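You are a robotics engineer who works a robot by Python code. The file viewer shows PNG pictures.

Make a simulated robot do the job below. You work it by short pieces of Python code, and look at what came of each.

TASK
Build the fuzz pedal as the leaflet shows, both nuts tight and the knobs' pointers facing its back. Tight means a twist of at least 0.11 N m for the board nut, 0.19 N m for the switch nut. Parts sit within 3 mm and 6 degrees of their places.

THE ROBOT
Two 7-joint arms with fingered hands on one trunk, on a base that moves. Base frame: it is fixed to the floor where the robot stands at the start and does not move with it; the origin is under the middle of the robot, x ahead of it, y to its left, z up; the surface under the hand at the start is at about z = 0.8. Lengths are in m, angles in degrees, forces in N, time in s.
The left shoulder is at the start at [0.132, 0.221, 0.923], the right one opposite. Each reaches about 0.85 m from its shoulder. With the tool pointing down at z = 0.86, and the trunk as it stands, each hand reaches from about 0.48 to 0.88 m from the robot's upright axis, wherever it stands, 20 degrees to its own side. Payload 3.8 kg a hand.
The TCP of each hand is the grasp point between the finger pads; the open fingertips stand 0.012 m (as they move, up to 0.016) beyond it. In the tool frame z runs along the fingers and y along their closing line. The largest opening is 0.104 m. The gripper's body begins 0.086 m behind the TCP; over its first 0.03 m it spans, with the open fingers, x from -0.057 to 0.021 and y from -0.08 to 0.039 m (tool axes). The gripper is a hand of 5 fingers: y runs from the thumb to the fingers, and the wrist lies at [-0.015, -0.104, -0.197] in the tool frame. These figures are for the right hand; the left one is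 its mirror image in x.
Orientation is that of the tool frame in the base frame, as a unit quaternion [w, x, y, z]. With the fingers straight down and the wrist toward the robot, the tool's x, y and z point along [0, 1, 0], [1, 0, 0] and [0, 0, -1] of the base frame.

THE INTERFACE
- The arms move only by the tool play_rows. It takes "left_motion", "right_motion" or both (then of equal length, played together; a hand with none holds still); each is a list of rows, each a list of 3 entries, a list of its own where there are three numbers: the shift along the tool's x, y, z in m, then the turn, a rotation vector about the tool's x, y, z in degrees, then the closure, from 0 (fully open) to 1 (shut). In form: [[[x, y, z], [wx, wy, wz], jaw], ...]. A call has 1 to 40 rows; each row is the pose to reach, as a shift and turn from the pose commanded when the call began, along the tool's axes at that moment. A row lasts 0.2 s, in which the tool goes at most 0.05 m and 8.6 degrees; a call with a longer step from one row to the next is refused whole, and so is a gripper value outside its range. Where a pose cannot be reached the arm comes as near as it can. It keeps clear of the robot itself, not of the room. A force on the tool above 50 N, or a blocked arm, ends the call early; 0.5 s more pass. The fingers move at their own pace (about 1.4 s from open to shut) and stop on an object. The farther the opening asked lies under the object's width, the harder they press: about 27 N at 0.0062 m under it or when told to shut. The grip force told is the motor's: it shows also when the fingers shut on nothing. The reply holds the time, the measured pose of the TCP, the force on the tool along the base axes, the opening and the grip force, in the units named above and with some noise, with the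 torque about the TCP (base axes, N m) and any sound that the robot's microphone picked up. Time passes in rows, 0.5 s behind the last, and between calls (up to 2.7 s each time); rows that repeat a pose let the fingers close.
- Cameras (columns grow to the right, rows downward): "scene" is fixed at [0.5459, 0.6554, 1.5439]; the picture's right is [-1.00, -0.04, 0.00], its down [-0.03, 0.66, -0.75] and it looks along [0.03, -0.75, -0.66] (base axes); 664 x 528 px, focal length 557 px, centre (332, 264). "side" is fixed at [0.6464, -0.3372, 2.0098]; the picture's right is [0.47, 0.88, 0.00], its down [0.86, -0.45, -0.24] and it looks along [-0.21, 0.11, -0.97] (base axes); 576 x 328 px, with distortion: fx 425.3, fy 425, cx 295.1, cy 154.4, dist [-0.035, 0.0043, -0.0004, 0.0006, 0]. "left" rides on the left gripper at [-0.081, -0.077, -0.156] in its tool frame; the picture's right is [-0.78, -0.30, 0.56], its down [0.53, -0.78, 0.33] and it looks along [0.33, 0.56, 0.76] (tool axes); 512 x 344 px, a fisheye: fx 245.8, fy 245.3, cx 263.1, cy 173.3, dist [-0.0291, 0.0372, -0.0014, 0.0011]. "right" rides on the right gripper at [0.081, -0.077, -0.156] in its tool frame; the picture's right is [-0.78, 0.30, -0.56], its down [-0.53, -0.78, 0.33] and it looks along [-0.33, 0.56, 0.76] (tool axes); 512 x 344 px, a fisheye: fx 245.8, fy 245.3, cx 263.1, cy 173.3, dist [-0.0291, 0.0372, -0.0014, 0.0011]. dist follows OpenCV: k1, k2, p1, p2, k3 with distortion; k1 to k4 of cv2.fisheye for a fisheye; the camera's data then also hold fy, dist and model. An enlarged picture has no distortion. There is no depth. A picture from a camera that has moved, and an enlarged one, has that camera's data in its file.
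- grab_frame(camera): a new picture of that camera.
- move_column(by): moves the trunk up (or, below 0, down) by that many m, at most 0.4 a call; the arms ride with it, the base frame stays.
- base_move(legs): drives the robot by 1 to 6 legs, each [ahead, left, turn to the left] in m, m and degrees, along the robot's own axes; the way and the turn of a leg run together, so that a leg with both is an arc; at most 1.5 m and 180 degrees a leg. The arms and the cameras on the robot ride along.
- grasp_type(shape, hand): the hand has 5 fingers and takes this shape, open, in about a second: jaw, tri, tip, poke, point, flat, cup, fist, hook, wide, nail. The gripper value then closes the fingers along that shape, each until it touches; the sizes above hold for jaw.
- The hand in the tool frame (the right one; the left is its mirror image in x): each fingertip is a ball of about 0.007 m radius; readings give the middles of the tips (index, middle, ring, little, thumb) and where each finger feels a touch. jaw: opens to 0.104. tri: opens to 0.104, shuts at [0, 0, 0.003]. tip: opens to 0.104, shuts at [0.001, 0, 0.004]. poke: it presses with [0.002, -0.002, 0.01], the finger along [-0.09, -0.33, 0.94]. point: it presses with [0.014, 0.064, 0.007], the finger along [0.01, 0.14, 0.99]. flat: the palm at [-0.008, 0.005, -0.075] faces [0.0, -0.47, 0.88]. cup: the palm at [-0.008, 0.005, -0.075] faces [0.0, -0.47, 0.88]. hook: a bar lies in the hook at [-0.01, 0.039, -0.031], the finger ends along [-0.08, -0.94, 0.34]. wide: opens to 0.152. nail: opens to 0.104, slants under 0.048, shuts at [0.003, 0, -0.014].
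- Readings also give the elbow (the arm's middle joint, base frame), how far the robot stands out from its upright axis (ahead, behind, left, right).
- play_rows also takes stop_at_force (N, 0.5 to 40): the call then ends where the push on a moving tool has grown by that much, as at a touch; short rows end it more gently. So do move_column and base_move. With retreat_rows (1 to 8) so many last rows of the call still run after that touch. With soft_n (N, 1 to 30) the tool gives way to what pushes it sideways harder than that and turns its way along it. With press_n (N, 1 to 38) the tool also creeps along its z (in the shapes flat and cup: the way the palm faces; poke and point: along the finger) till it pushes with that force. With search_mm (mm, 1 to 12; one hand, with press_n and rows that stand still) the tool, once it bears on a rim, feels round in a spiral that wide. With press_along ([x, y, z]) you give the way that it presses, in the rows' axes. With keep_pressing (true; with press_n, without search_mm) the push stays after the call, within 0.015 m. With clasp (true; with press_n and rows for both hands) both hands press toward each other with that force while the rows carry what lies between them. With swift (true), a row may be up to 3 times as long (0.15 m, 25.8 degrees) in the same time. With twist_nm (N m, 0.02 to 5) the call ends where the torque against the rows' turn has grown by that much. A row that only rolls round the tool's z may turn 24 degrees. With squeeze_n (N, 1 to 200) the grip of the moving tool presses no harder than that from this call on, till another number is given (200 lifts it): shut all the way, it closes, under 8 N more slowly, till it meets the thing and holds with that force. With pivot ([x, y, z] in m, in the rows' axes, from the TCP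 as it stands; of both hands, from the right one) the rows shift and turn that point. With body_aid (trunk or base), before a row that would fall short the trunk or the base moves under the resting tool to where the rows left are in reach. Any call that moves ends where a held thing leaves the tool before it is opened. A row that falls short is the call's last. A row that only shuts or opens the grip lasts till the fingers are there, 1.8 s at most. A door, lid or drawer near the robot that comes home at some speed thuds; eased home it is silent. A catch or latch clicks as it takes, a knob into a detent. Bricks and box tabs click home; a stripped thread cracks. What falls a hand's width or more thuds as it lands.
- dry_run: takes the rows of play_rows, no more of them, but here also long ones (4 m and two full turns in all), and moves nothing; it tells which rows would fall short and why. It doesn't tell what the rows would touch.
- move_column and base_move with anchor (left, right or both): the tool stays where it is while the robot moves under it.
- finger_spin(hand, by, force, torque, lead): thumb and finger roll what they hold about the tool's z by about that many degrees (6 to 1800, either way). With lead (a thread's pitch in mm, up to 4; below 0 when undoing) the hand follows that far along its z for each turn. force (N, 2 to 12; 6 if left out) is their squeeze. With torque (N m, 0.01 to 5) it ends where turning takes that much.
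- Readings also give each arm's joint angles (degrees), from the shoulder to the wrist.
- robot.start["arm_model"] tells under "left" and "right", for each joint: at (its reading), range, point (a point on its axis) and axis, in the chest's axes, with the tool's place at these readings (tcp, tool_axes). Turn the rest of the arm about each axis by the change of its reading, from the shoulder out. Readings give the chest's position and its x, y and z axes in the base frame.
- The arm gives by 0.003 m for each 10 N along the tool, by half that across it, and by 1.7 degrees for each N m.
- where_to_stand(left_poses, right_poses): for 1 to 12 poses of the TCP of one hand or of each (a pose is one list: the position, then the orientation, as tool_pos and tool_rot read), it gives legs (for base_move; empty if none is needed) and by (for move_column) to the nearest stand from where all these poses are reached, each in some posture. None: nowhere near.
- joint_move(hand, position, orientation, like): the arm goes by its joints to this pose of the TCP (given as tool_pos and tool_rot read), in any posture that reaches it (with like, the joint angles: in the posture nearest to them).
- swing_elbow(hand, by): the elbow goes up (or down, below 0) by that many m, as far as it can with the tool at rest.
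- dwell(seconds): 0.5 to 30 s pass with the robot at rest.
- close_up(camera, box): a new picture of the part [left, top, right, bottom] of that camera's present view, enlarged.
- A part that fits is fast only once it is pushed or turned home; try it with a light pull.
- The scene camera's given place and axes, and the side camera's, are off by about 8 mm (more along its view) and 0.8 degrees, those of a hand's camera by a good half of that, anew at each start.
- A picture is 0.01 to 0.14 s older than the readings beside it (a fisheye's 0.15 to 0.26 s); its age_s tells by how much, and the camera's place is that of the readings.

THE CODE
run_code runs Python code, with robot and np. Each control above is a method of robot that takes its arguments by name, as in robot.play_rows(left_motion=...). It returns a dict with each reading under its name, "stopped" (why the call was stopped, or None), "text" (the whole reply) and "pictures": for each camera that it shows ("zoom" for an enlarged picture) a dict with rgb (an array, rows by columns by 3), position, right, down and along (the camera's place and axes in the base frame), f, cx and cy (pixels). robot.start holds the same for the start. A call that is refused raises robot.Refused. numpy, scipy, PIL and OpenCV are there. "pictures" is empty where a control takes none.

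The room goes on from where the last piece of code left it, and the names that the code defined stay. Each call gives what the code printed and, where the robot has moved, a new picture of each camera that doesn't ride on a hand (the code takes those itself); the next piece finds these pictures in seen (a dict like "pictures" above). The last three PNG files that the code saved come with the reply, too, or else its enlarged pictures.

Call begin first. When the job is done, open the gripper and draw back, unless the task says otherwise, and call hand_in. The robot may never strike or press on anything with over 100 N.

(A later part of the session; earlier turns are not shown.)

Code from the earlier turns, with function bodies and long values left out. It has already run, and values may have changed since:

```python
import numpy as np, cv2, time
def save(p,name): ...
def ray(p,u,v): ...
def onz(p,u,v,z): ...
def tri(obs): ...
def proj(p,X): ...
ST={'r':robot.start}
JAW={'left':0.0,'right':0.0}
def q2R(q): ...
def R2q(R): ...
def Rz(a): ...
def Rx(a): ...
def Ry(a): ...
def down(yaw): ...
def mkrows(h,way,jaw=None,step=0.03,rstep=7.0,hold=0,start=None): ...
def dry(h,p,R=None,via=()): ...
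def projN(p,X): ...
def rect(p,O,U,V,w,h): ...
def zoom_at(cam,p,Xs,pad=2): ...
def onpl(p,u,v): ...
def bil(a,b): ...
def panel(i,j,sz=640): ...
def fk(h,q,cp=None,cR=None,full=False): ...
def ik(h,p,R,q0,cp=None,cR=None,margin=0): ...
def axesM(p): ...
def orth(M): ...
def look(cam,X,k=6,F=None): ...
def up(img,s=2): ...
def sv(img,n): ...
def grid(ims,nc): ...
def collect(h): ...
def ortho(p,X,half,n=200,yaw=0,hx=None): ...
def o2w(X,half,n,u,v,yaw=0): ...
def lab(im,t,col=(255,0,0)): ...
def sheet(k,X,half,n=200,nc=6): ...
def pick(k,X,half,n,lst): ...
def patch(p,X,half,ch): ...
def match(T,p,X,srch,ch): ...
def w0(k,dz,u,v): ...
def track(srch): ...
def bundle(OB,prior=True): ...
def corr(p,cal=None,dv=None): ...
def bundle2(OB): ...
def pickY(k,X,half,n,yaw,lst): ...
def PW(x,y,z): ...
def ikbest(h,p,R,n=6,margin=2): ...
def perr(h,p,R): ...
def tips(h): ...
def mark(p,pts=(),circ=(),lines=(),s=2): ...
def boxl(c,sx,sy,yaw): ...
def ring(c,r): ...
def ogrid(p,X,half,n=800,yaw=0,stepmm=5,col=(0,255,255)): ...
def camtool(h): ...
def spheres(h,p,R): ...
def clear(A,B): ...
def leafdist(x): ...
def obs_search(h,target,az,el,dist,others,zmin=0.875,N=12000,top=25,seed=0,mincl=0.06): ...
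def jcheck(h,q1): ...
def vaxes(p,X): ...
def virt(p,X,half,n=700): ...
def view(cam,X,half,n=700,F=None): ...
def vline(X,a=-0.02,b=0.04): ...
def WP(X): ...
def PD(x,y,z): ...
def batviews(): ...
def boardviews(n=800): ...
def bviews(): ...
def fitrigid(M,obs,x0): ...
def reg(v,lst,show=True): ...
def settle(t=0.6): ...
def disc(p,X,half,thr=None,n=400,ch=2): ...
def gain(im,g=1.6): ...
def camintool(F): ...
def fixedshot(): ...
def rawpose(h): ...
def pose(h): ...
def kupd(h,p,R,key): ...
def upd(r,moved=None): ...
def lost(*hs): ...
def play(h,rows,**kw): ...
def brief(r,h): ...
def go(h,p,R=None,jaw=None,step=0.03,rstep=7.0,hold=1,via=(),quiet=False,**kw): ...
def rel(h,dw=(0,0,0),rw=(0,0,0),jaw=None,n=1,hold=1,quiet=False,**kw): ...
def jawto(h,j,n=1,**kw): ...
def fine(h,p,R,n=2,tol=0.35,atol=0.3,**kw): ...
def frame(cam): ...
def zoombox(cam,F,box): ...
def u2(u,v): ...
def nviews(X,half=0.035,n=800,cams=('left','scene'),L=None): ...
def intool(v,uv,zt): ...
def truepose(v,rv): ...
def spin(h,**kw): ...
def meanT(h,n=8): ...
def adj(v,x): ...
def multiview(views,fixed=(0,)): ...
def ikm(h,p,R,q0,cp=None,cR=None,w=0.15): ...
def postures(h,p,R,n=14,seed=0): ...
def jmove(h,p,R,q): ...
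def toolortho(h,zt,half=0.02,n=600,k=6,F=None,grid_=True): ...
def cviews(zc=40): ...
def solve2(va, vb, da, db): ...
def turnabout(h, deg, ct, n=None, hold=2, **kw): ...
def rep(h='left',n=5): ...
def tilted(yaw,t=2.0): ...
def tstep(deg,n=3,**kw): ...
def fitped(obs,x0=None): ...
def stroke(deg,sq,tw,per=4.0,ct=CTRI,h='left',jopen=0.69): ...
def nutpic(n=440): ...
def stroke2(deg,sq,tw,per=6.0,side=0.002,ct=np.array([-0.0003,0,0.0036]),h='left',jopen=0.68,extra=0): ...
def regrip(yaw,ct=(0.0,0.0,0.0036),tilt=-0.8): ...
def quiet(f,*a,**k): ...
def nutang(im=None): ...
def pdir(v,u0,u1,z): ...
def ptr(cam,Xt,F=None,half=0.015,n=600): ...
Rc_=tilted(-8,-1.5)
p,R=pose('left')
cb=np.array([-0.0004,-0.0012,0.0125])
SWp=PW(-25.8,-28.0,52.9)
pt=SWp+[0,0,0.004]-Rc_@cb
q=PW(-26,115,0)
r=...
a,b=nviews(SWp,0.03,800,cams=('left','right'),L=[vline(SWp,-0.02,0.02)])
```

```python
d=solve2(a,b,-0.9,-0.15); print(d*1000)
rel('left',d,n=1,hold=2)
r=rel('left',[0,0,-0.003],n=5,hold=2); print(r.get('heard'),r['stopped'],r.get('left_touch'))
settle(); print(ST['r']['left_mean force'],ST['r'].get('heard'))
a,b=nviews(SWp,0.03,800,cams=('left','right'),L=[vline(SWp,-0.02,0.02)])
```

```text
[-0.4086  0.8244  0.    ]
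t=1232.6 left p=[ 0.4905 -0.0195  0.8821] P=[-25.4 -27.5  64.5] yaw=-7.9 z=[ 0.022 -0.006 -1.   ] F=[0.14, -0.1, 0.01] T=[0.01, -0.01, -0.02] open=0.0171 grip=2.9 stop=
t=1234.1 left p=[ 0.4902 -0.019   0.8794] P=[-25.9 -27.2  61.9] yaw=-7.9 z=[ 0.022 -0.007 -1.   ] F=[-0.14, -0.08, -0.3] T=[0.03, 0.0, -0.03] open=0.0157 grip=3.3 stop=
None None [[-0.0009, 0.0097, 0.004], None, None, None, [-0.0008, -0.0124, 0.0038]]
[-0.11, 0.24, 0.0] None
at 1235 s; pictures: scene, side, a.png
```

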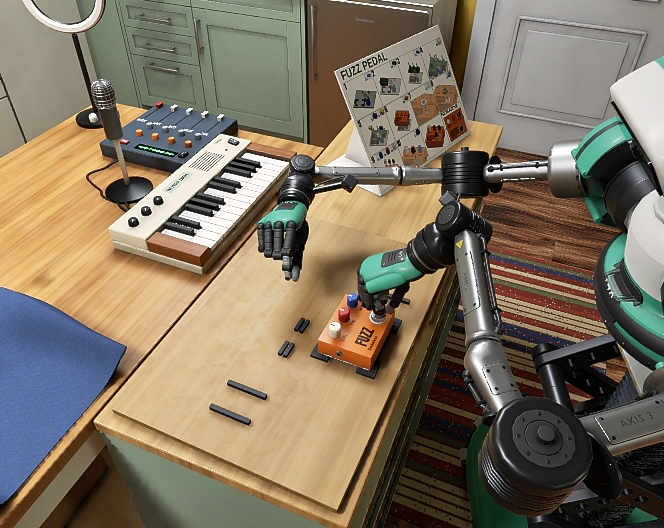

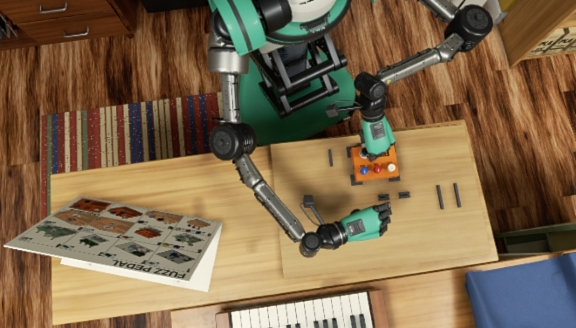

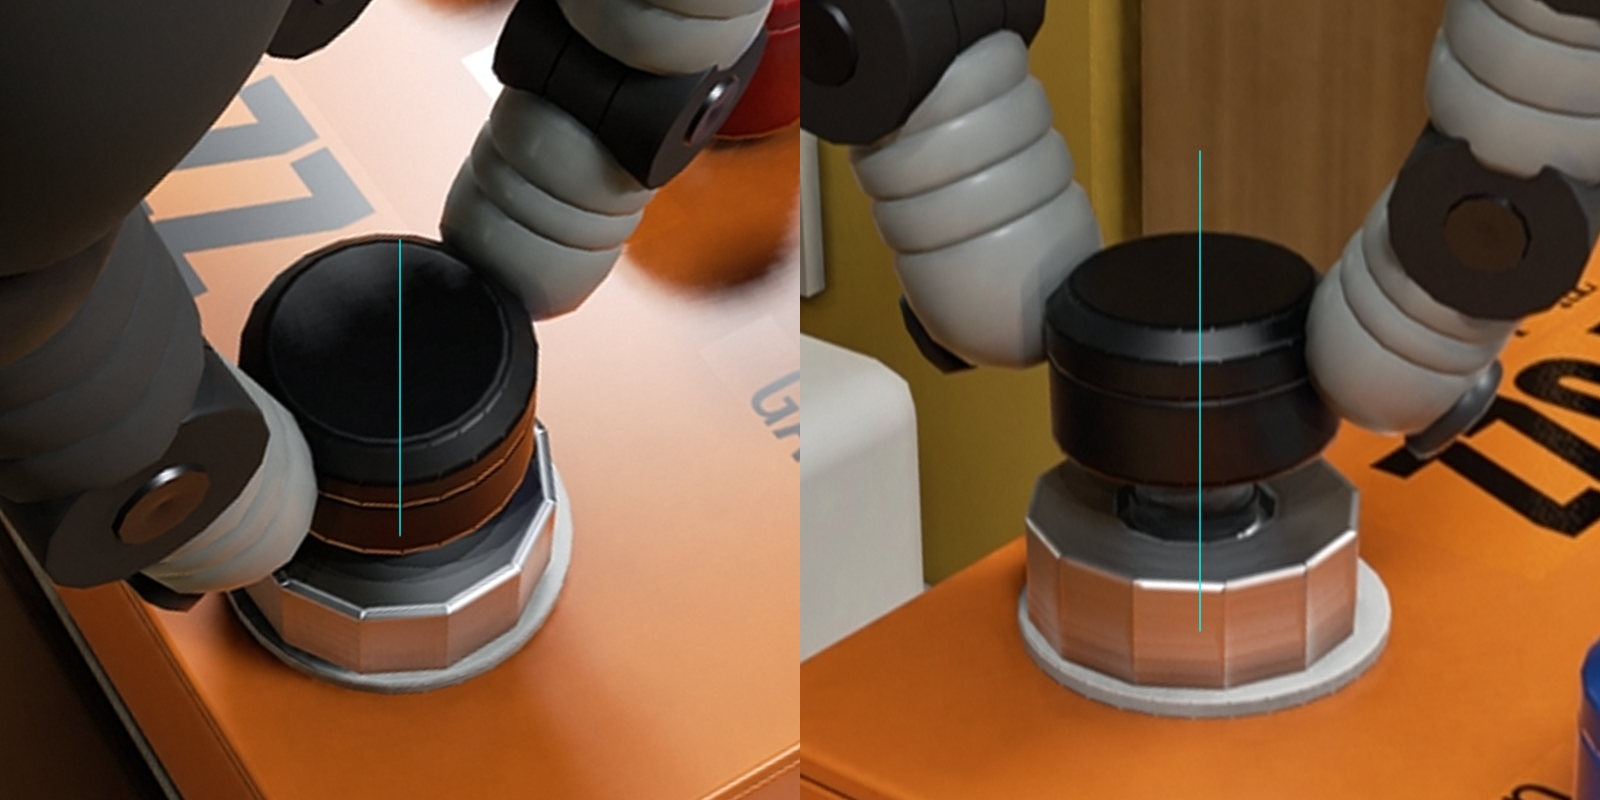

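```python
d=solve2(a,b,0.3,0.05)
r=rel('left',d+[0,0,-0.0055],n=9,hold=1,stop_at_force=2.2); print(r.get('heard'),r['stopped'],r.get('left_touch'))
settle(); print(ST['r']['left_mean force'],ST['r'].get('heard'))
a,b=nviews(SWp,0.03,800,cams=('left','right'),L=[vline(SWp,-0.02,0.02)])
```

```text
t=1237.1 left p=[ 0.4899 -0.0193  0.8762] P=[-26.  -27.5  58.6] yaw=-7.9 z=[ 0.022 -0.005 -1.   ] F=[-0.3, 2.7, -0.3] T=[0.01, 0.01, -0.01] open=0.0169 grip=3.2 stop=stopped in row 9 (left hand): the force on the tool changed by as much
None stopped in row 9 (left hand): the force on the tool changed by as much as was asked; the commanded pose now lies on the row's line, as far along as the tool got [[-0.0014, 0.0098, 0.0036], None, None, None, [-0.0009, -0.0112, 0.004]]
[0.03, 1.47, 0.3] None
at 1238 s; pictures: scene, side, a.png
```

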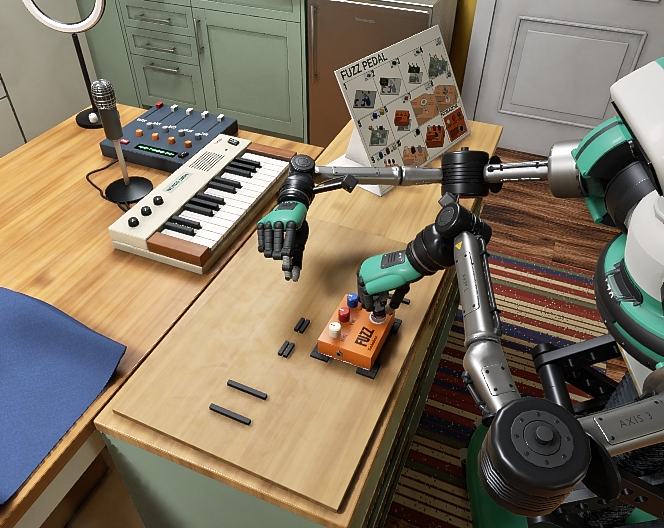

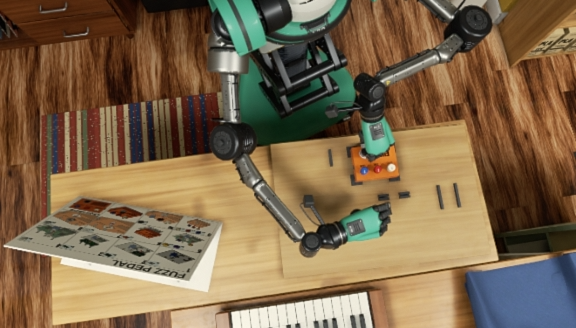

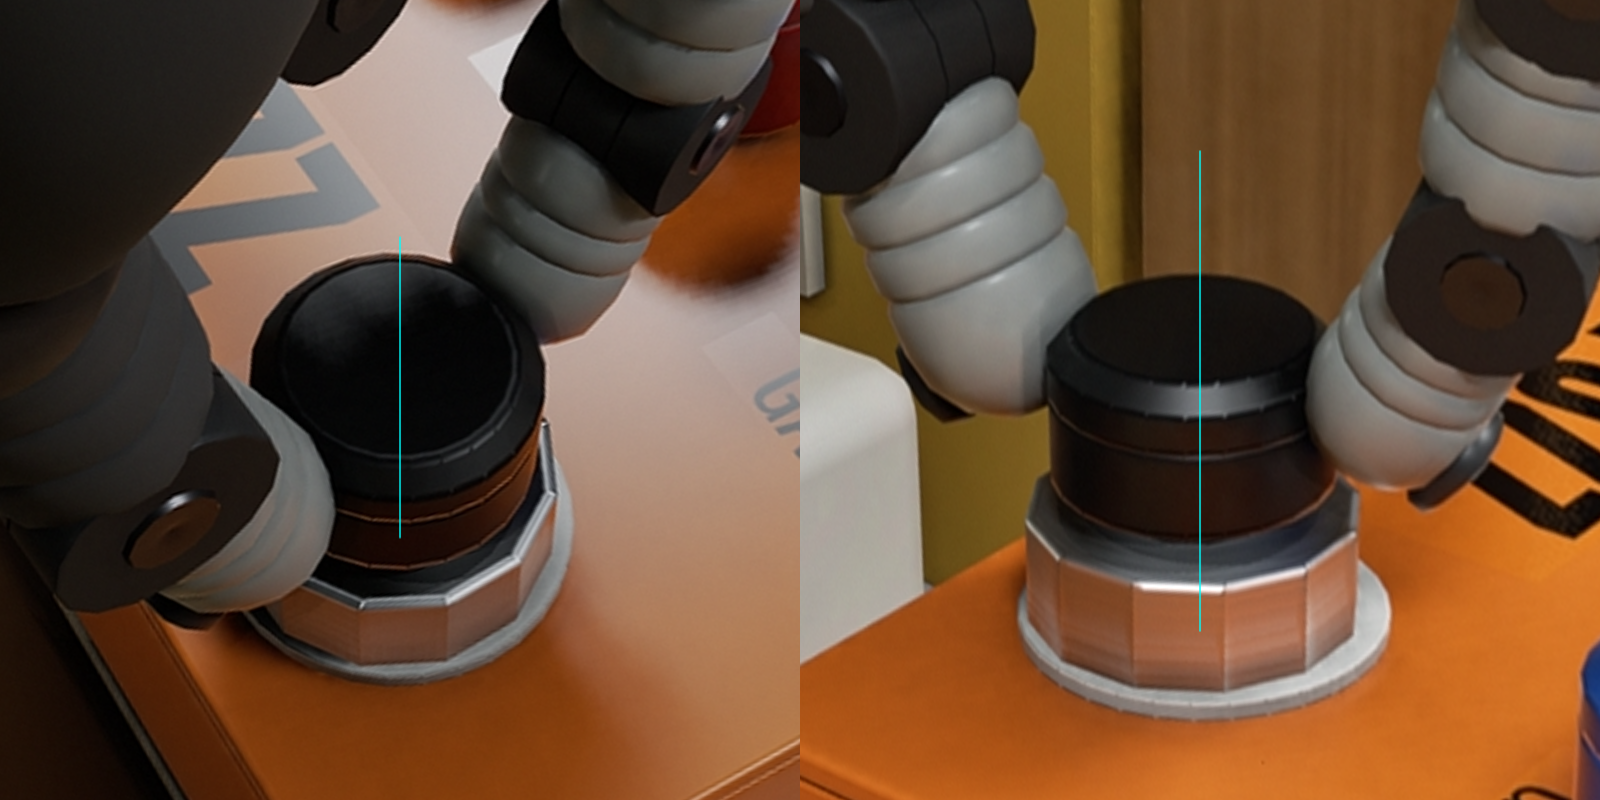

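```python
r=robot.dwell(seconds=0.6)
print(r['text'])
print(JAW)
nviews(SWp,0.03,800,cams=('left','right'))
```

```text
t: 1238.3
left_tool_pos: [0.4902, -0.0189, 0.8759]
left_tool_rot: [0.01, 0.754, 0.657, 0.006]
left_ft_force: [-1.2, 0.5, 0.9]
left_mean force: [-0.72, 0.37, 0.56]
left_ft_torque: [0.0, 0.04, -0.02]
left_opening: 0.0162
left_gripper_force: 3.6
left_shape: tip
left_fingertips: [[0.0, 0.0152, 0.0041], [0.007, -0.0036, -0.0536], [0.0241, -0.0061, -0.0611], [0.0359, -0.0068, -0.0669], [-0.0008, -0.0181, 0.002]]
left_touch: [[-0.0006, 0.0099, 0.0037], -, -, -, [-0.0009, -0.0122, 0.0044]]
left_joint angles: [99.4, 26.6, -82.0, 115.8, 50.6, -90.6, 78.4]
left_elbow: [0.3584, 0.3222, 1.0286]
right_tool_pos: [0.6405, -0.0669, 0.9002]
right_tool_rot: [-0.068, 0.097, 0.919, 0.376]
right_ft_force: [-1.0, -0.8, -0.2]
right_mean force: [0.07, -0.31, 0.05]
right_ft_torque: [-0.01, 0.0, 0.02]
right_opening: 0.0224
right_gripper_force: 0.0
right_shape: tip
right_fingertips: [[0.0017, 0.0175, 0.0039], [-0.0094, -0.0038, -0.0473], [-0.0256, -0.0069, -0.0552], [-0.0359, -0.0078, -0.0622], [0.0, -0.0177, 0.0026]]
right_joint angles: [76.5, 28.3, -46.4, 53.4, 132.2, -72.8, -69.0]
right_elbow: [0.3204, -0.3456, 0.9387]
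trunk travel left (down, up): [-0.139, 0.317]
robot x, y, heading: [-0.0007, -0.0001, -0.4]
stands out: [0.714, 0.322, 0.394, 0.402]
chest position: [0.0356, 0.0135, 1.0618]
chest axes: [[0.9676, -0.0106, -0.2521], [0.0074, 0.9999, -0.0137], [0.2522, 0.0114, 0.9676]]
{'left': 1.0, 'right': 0.8}
at 1238 s; pictures: scene, side, a.png
```

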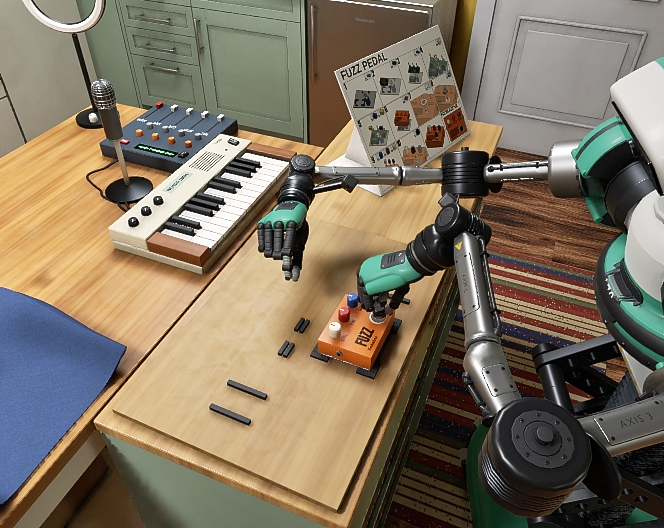

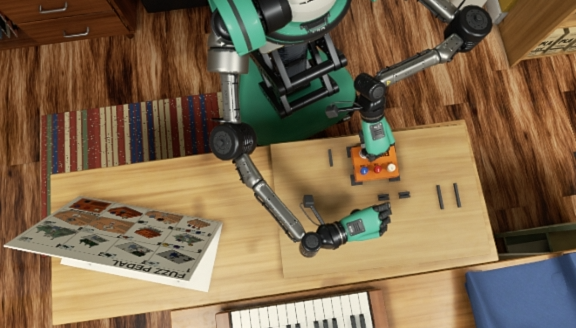

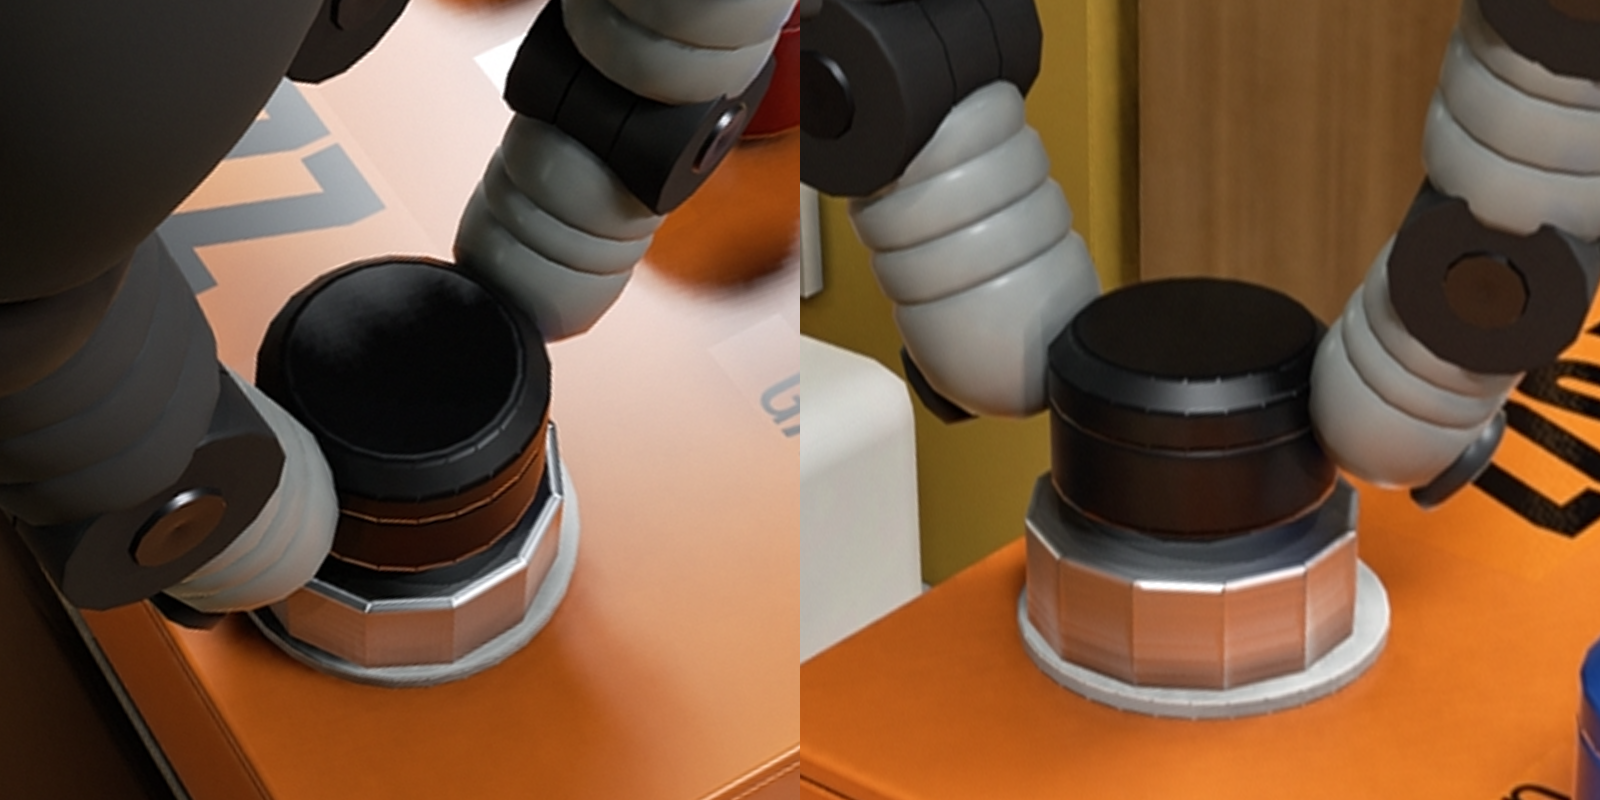

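```python
r=jawto('left',1.0,n=3,squeeze_n=7)
rep('left',3)
for i in range(4):
    r=rel('left',(0,0,-0.0005),n=1,hold=2,quiet=True)
    print(i,r.get('heard'),r['stopped'])
    T,F=rep('left',2)
    if r.get('heard') or F[2]>3.0: break
nviews(SWp,0.03,800,cams=('left','right'))
```

```text
yaw -7.9 z 58.6 T [0.003 0.03  0.01 ] F [-0.19  0.31  0.81] open 0.0158 tips [ 0.  15.2  4.1] [  0.5 -18.    2.2] touch [[-0.8, 9.9, 3.7], [-1.6, -12.6, 4.1]] None
0 None None
 yaw -7.9 z 57.9 T [0.   0.02 0.02] F [0.34 0.94 2.  ] open 0.0159 tips [-0.5 14.2  4.2] [  1.3 -16.4   2.8] touch [[-0.7, 10.0, 3.9], [0.9, -10.7, 4.2]] None
1 None None
 yaw -7.9 z 57.4 T [ 0.015  0.02  -0.02 ] F [0.47 1.38 2.2 ] open 0.0142 tips [-0.5 14.2  4.2] [ -0.8 -17.4   3.9] touch [[-1.2, 10.0, 3.2], [-0.8, -12.3, 4.2]] None
2 None None
 yaw -7.9 z 57.0 T [-0.005  0.005 -0.015] F [0.08 1.41 2.62] open 0.0138 tips [-0.5 14.2  4.2] [ -0.8 -17.4   3.9] touch [[-1.2, 9.7, 4.2], [-0.5, -11.8, 4.8]] None
3 None None
 yaw -7.9 z 56.7 T [0.03  0.005 0.02 ] F [1.08 0.56 2.73] open 0.0139 tips [-0.5 14.2  4.2] [ -1.5 -17.2   4.3] touch [[-1.1, 10.8, 4.5], [-1.4, -12.2, 4.8]] None
at 1248 s; pictures: scene, side, a.png
```

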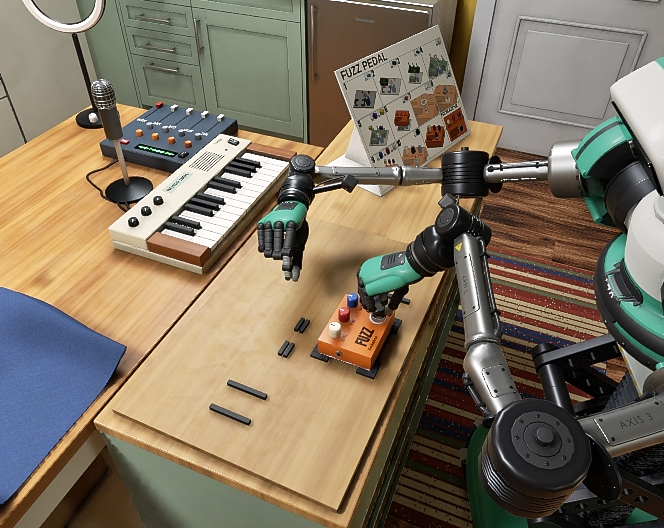

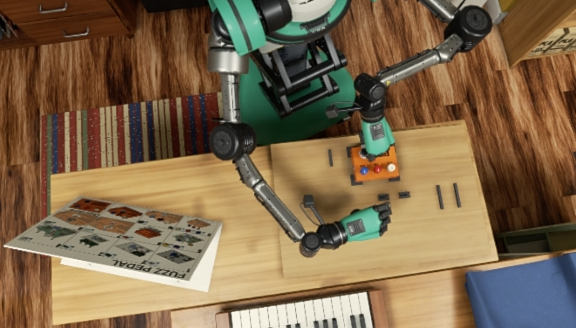

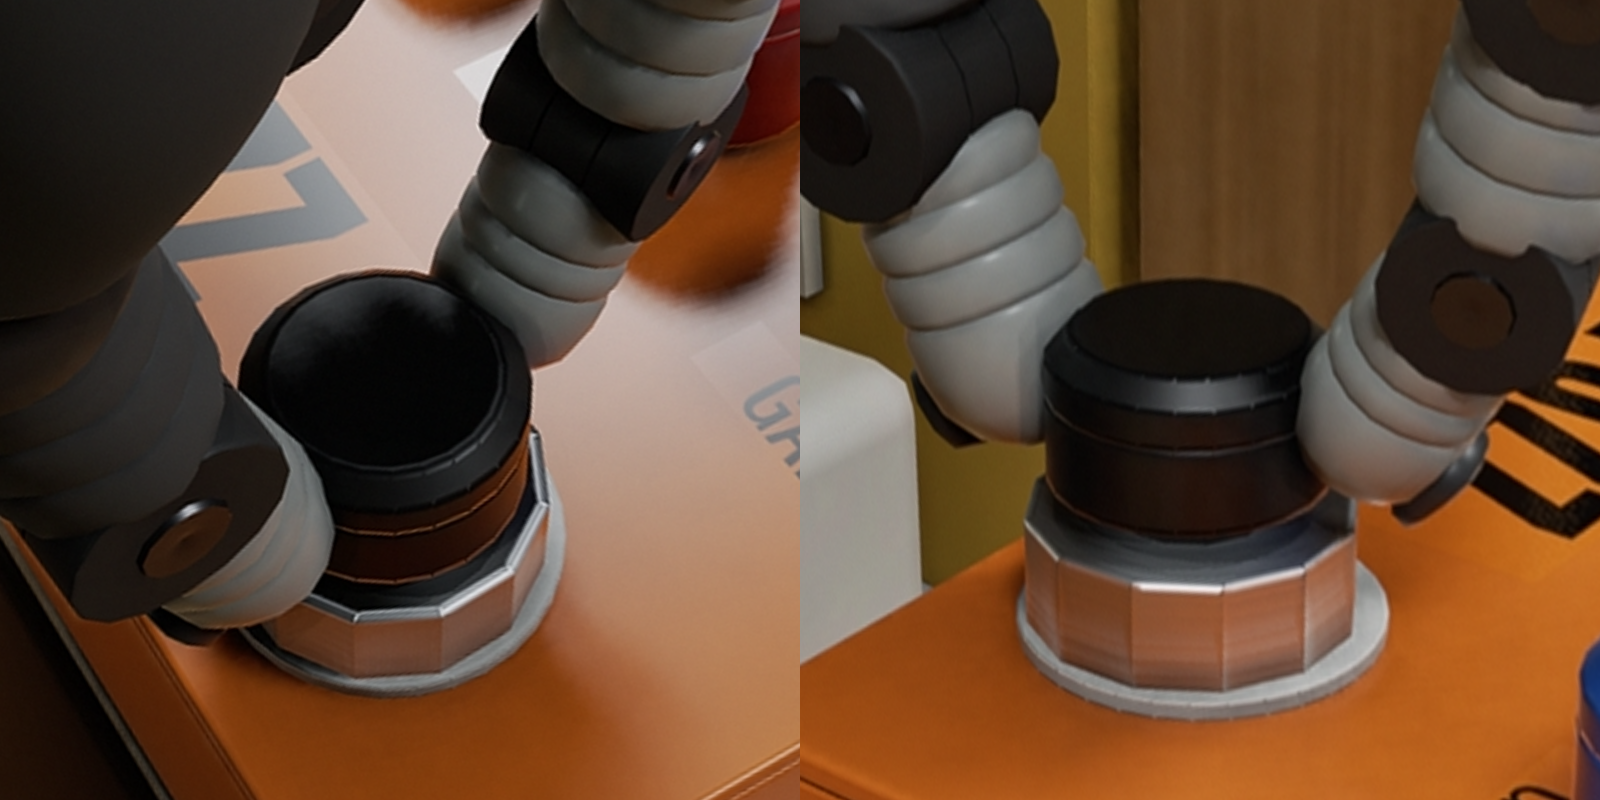

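```python
r=rel('left',(0,0,0.0007),n=1,hold=2,quiet=True); rep('left',2)
r=jawto('left',0.68,n=3); print(r.get('heard'),r['stopped']); rep('left',2)
r=rel('left',(0,0,0.03),n=4,hold=2,quiet=True); rep('left',2)
vs=nviews(SWp,0.03,800,cams=('left','right'))
```

```text
yaw -7.9 z 57.0 T [0.   0.02 0.01] F [-0.3  -0.4   0.94] open 0.0135 tips [-0.4 15.   4.4] [ -0.2 -16.8   3.7] touch [[-1.1, 10.3, 3.8], [-0.6, -12.1, 3.9]] None
  extra: {'heard': 'snap'}
snap None
 yaw -7.9 z 57.0 T [0.    0.005 0.   ] F [-0.2   0.02  0.07] open 0.0343 tips [-0.6 23.9  3.8] [  0.4 -25.1   2.9] touch None None
 yaw -7.9 z 87.0 T [ 0.03   0.    -0.025] F [-0.05 -0.01 -0.19] open 0.0343 tips [-0.6 23.9  3.8] [  0.4 -25.1   2.9] touch None None
at 1255 s; pictures: scene, side, a.png
```

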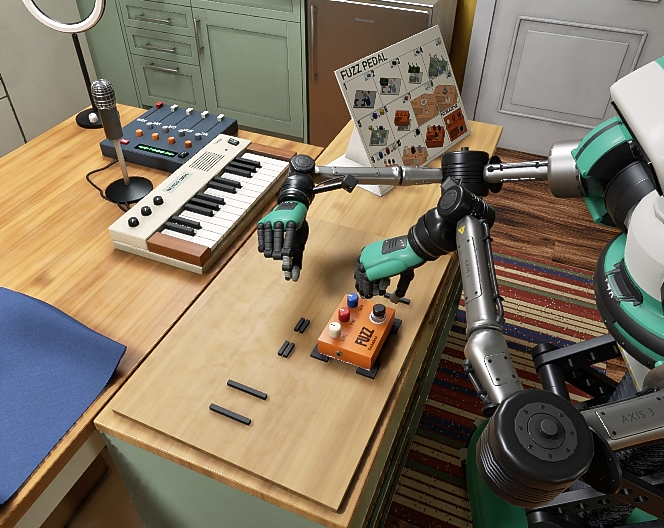

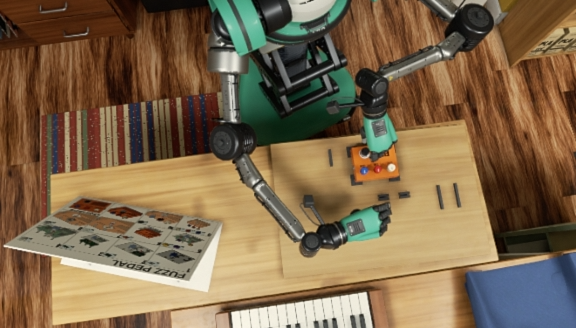

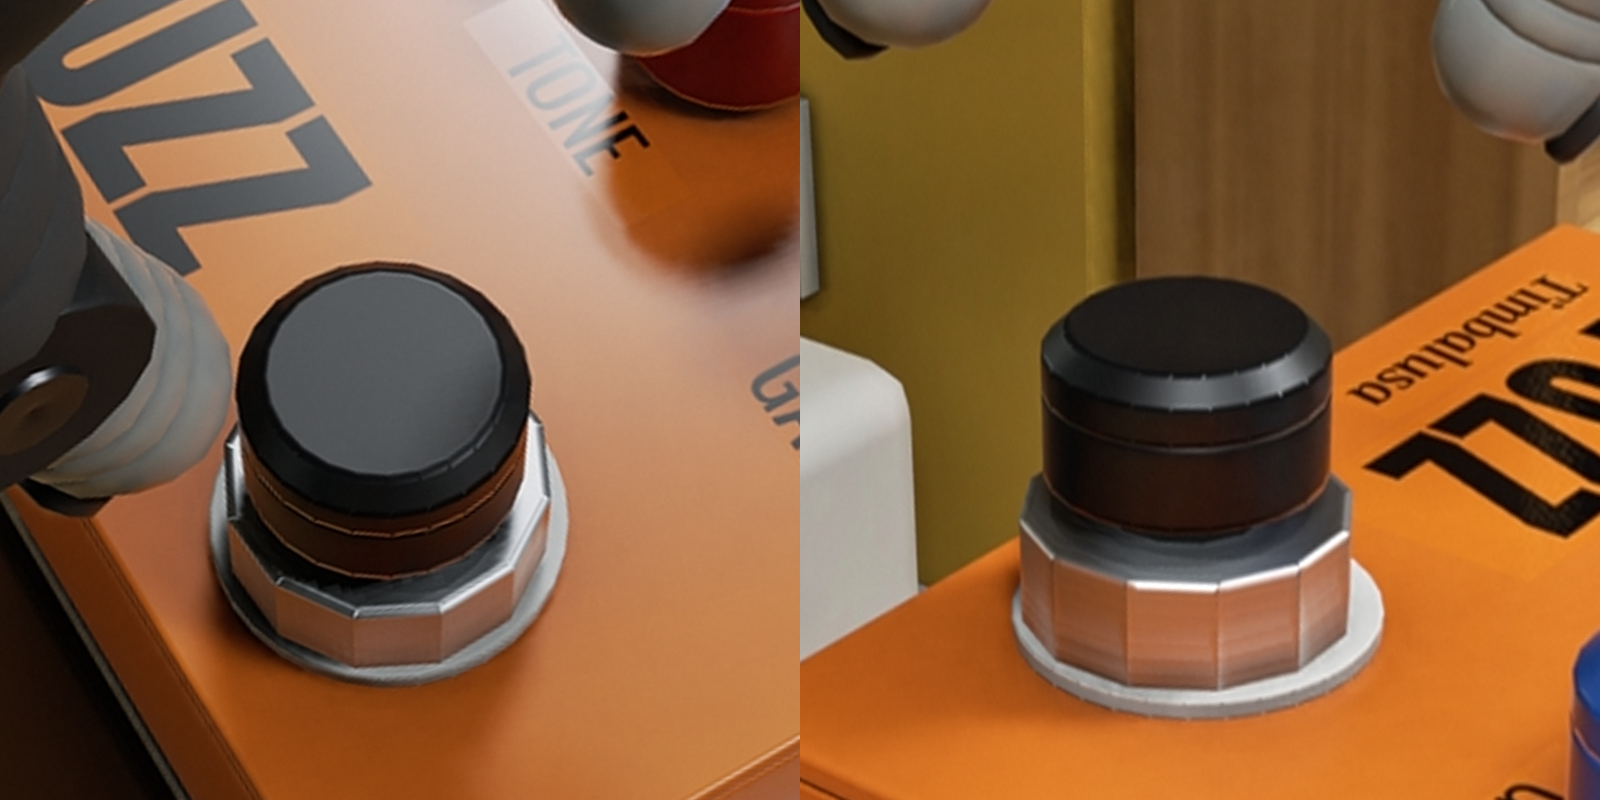

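```python
r=rel('left',(0,0,-0.0285),n=6,hold=2,quiet=True); rep('left',2)
r=jawto('left',1.0,n=6,squeeze_n=5); print(r.get('heard'),r['stopped']); rep('left',3)
up_=0
for i in range(4):
    r=rel('left',(0,0,0.0007),n=1,hold=2,quiet=True); up_+=0.0007
    T,F=rep('left',3)
    if F[2]<-0.9: break
print(up_)
vs=nviews(SWp,0.03,800,cams=('left','right'))
```

```text
yaw -7.9 z 58.4 T [ 0.015 -0.015 -0.005] F [ 0.15  0.12 -0.28] open 0.0343 tips [-0.6 23.9  3.8] [  0.4 -25.1   2.9] touch None None
None None
 yaw -7.9 z 58.4 T [ 0.013 -0.01   0.017] F [0.07 0.62 0.15] open 0.019 tips [-1.2 14.   4.4] [ -0.1 -18.9   3.3] touch [[-0.7, 8.9, 4.1], [-0.9, -13.4, 3.4]] None
 yaw -7.9 z 59.1 T [-0.003 -0.027 -0.003] F [-0.34  0.48  0.3 ] open 0.019 tips [-1.2 14.   4.4] [ -0.1 -18.9   3.3] touch [[-0.9, 9.0, 4.3], [-0.9, -13.1, 2.7]] None
 yaw -7.9 z 59.2 T [-0.003 -0.02   0.023] F [ 0.77  1.31 -0.96] open 0.0186 tips [-0.5 14.3  4.2] [ -0.7 -17.8   3.2] touch [[-0.8, 9.9, 3.5], [-0.2, -11.7, 2.7]] None
0.0014
at 1266 s; pictures: scene, side, a.png
```

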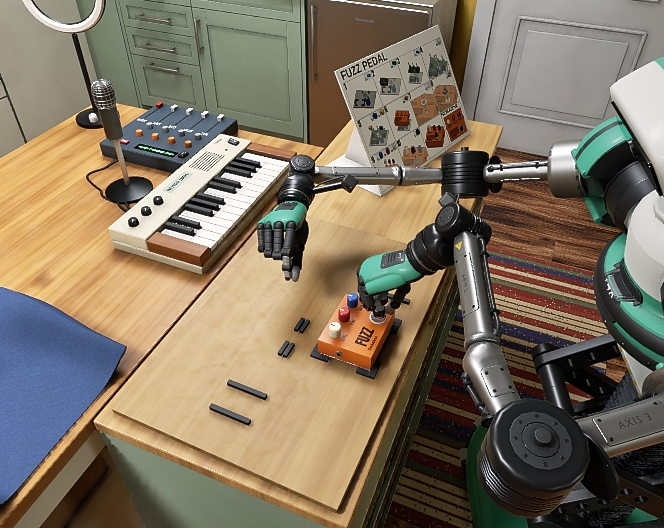

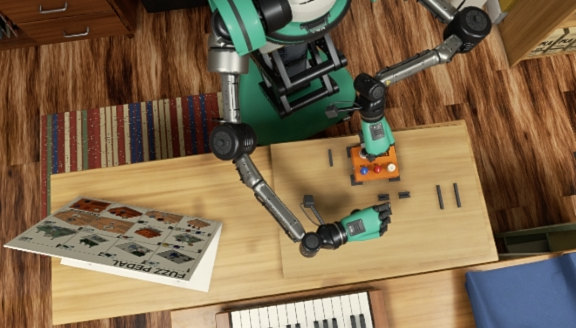

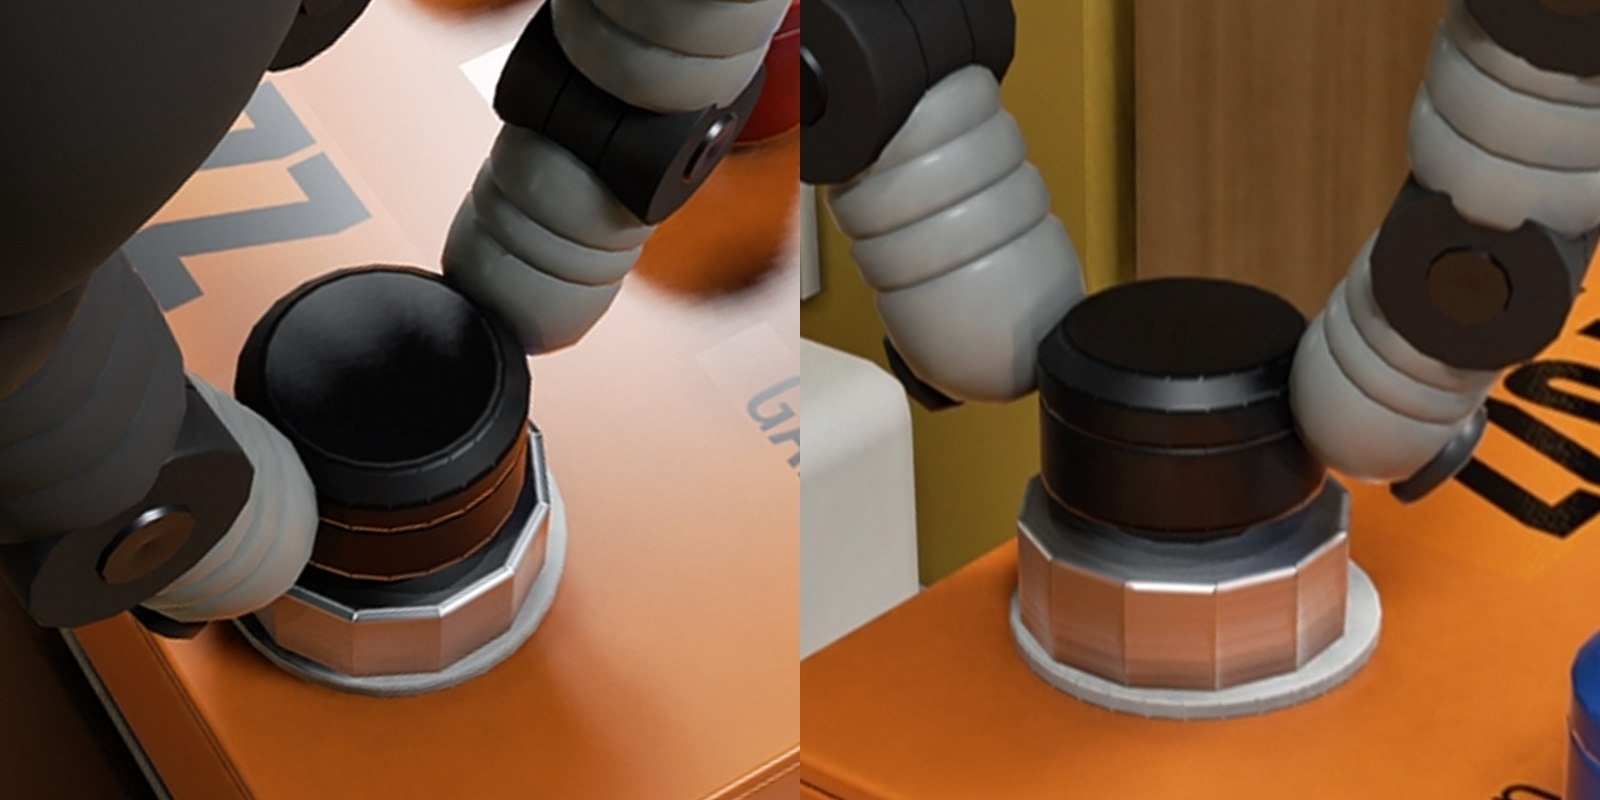

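```python
r=rel('left',(0,0,-0.0007),n=1,hold=2,quiet=True); rep('left',2)
r=jawto('left',0.68,n=3); print(r.get('heard'),r['stopped'])
r=rel('left',(0,0,0.07),n=7,hold=2,quiet=True); rep('left',2)
vs=nviews(PW(0,0,35),0.085,800,cams=('left','right'))
z=robot.close_up(camera='scene',box=[330,20,480,180])
sv(z['pictures']['zoom']['rgb'],'b.png')
```

```text
yaw -7.9 z 58.4 T [-0.005 -0.02   0.   ] F [ 0.54  1.35 -0.06] open 0.0186 tips [-0.5 14.3  4.2] [ -0.7 -17.8   3.2] touch [[-1.2, 9.7, 4.3], [0.3, -12.5, 2.8]] None
None None
 yaw -7.9 z 128.0 T [0.    0.005 0.005] F [-0.05 -0.11  0.12] open 0.0322 tips [-0.6 24.   4.1] [ -0.5 -23.5   3.4] touch None None
at 1273 s; pictures: scene, side, a.png, b.png
```

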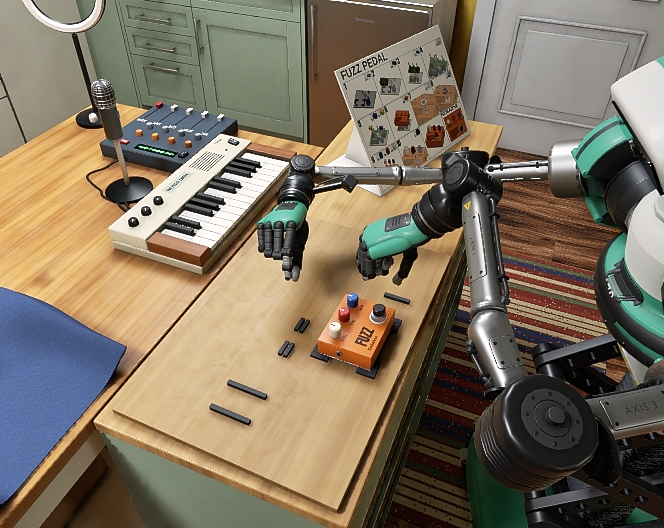

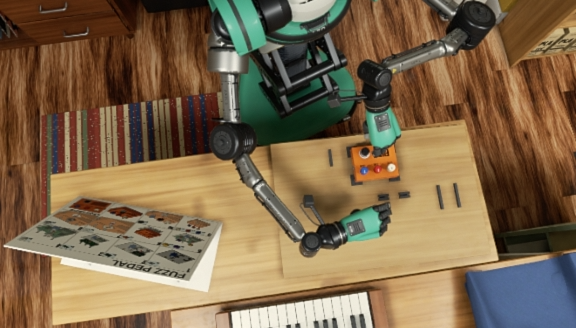

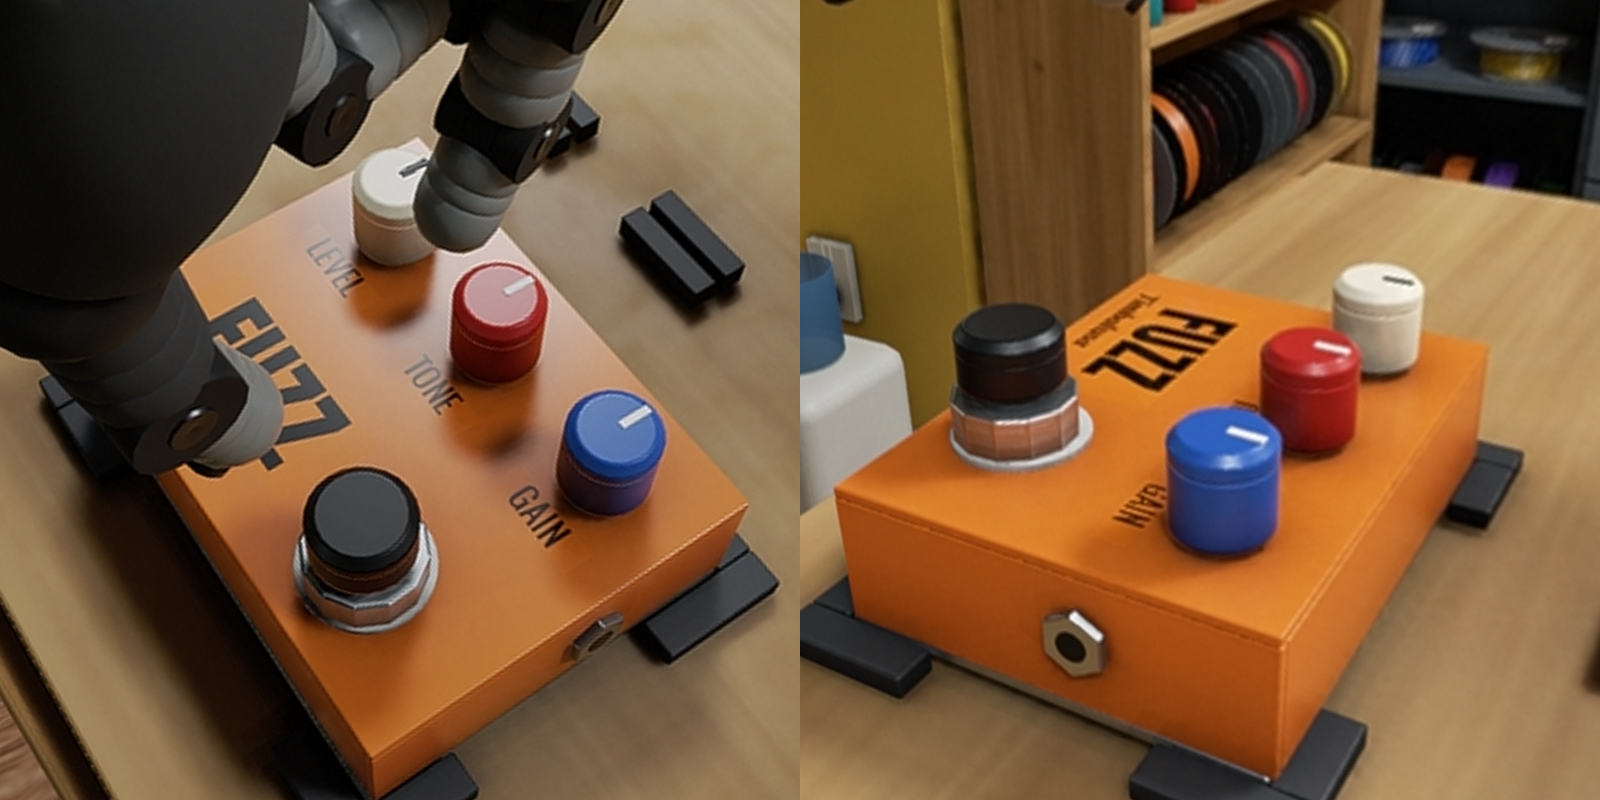

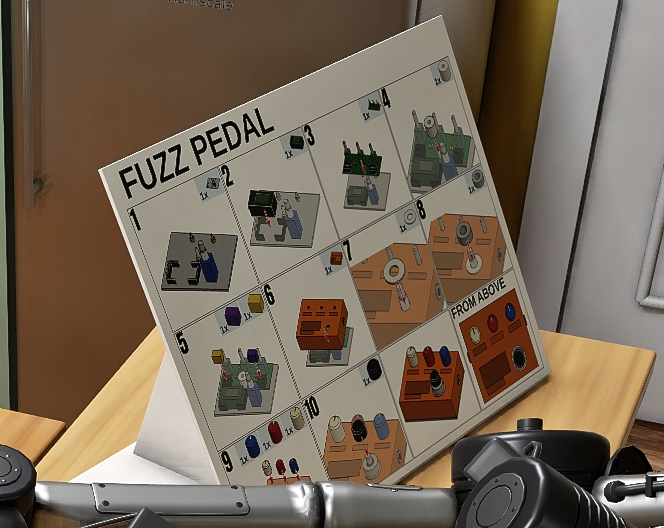

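```python
for y in (37.5,-0.3,-38.3):
    try: print(y, ptr('right',PW(25.7,y,52.5)))
    except Exception as e: print(y,'err',e)
pl,Rl=pose('left'); pr,Rr=pose('right')
print(pl,pr)
print(dry('left',pl+np.array([0.0,0.14,0.06]),Rl))
print(dry('right',pr+np.array([-0.01,-0.03,0.13]),Rr))
```

```text
37.5 [[[121 186 154]
  [121 186 154]
  [121 186 154]
  ...
  [123 189 155]
  [123 189 155]
  [123 189 155]]

 [[122 187 154]
  [187 150 100]
  [187 149 100]
  ...
  [189 154 101]
  [189 154 101]
  [189 153 101]]

 [[122 187 154]
  [187 150 100]
  [187 149 100]
  ...
  [189 154 101]
  [189 153 101]
  [189 153 101]]

 ...

 [[120 184 150]
  [184 146  93]
  [184 146  93]
  ...
  [178 139  85]
  [178 139  85]
  [178 139  85]]

 [[120 184 150]
  [184 146  93]
  [184 146  93]
  ...
  [178 139  85]
  [178 139  85]
  [178 140  86]]

 [[120 184 150]
  [184 146  93]
  [184 146  93]
  ...
  [179 140  86]
  [179 140  86]
  [179 140  86]]]
-0.3 [[[131 211 196]
  [131 211 196]
  [131 211 196]
  ...
  [132 152 118]
  [131 150 117]
  [130 149 116]]

 [[131 211 196]
  [201 187 164]
  [201 186 163]
  ...
  [199  90  40]
  [198  88  39]
  [197  86  38]]

 [[131 211 195]
  [201 186 163]
  [201 186 163]
  ...
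  [196  84  37]
  [195  82  36]
  [194  80  35]]

 ...

 [[138 170 115]
  [212 124  40]
  [212 124  40]
  ...
  [210 122  41]
  [210 122  41]
  [209 122  41]]

 [[138 169 115]
  [212 124  40]
  [212 124  40]
  ...
  [210 122  41]
  [209 122  41]
  [209 122  41]]

 [[138 169 115]
  [212 124  40]
  [212 124  40]
  ...
  [209 122  41]
  [209 122  41]
  [209 122  41]]]
-38.3 [[[110 112 104]
  [110 112 104]
  [110 112 104]
  ...
  [ 43 141 188]
  [ 43 141 189]
  [ 43 141 189]]

 [[110 112 104]
  [169  35  23]
  [169  35  23]
  ...
  [ 66  79 152]
  [ 66  79 153]
  [ 66  80 153]]

 [[110 112 104]
  [169  35  23]
  [169  35  24]
  ...
  [ 66  80 153]
  [ 66  80 153]
  [ 65  79 153]]

 ...

 [[152 178 121]
  [234 137  49]
  [234 137  49]
  ...
  [219 118  37]
  [218 118  37]
  [218 118  36]]

 [[152 178 121]
  [234 137  49]
  [234 137  49]
  ...
  [218 117  36]
  [218 118  36]
  [217 117  36]]

 [[151 178 121]
  [233 136  49]
  [233 136  49]
  ...
  [218 118  37]
  [218 118  37]
  [218 118  36]]]
[ 0.4889 -0.0194  0.9454] [ 0.6409 -0.0664  0.9001]
every row is in reach
left fingertips at the last pose, as now bent (base frame): [[0.514, 0.117, 1.003], [0.486, 0.129, 1.054], [0.485, 0.145, 1.061], [0.486, 0.157, 1.068], [0.466, 0.123, 1.003]]
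every row is in reach
right fingertips at the last pose, as now bent (base frame): [[0.634, -0.082, 1.039], [0.641, -0.134, 1.059], [0.657, -0.144, 1.059], [0.667, -0.151, 1.061], [0.627, -0.108, 1.016]]
at 1273 s; pictures: scene, side, 2145_zoom.png, 2147_zoom.png, 2149_zoom.png
```

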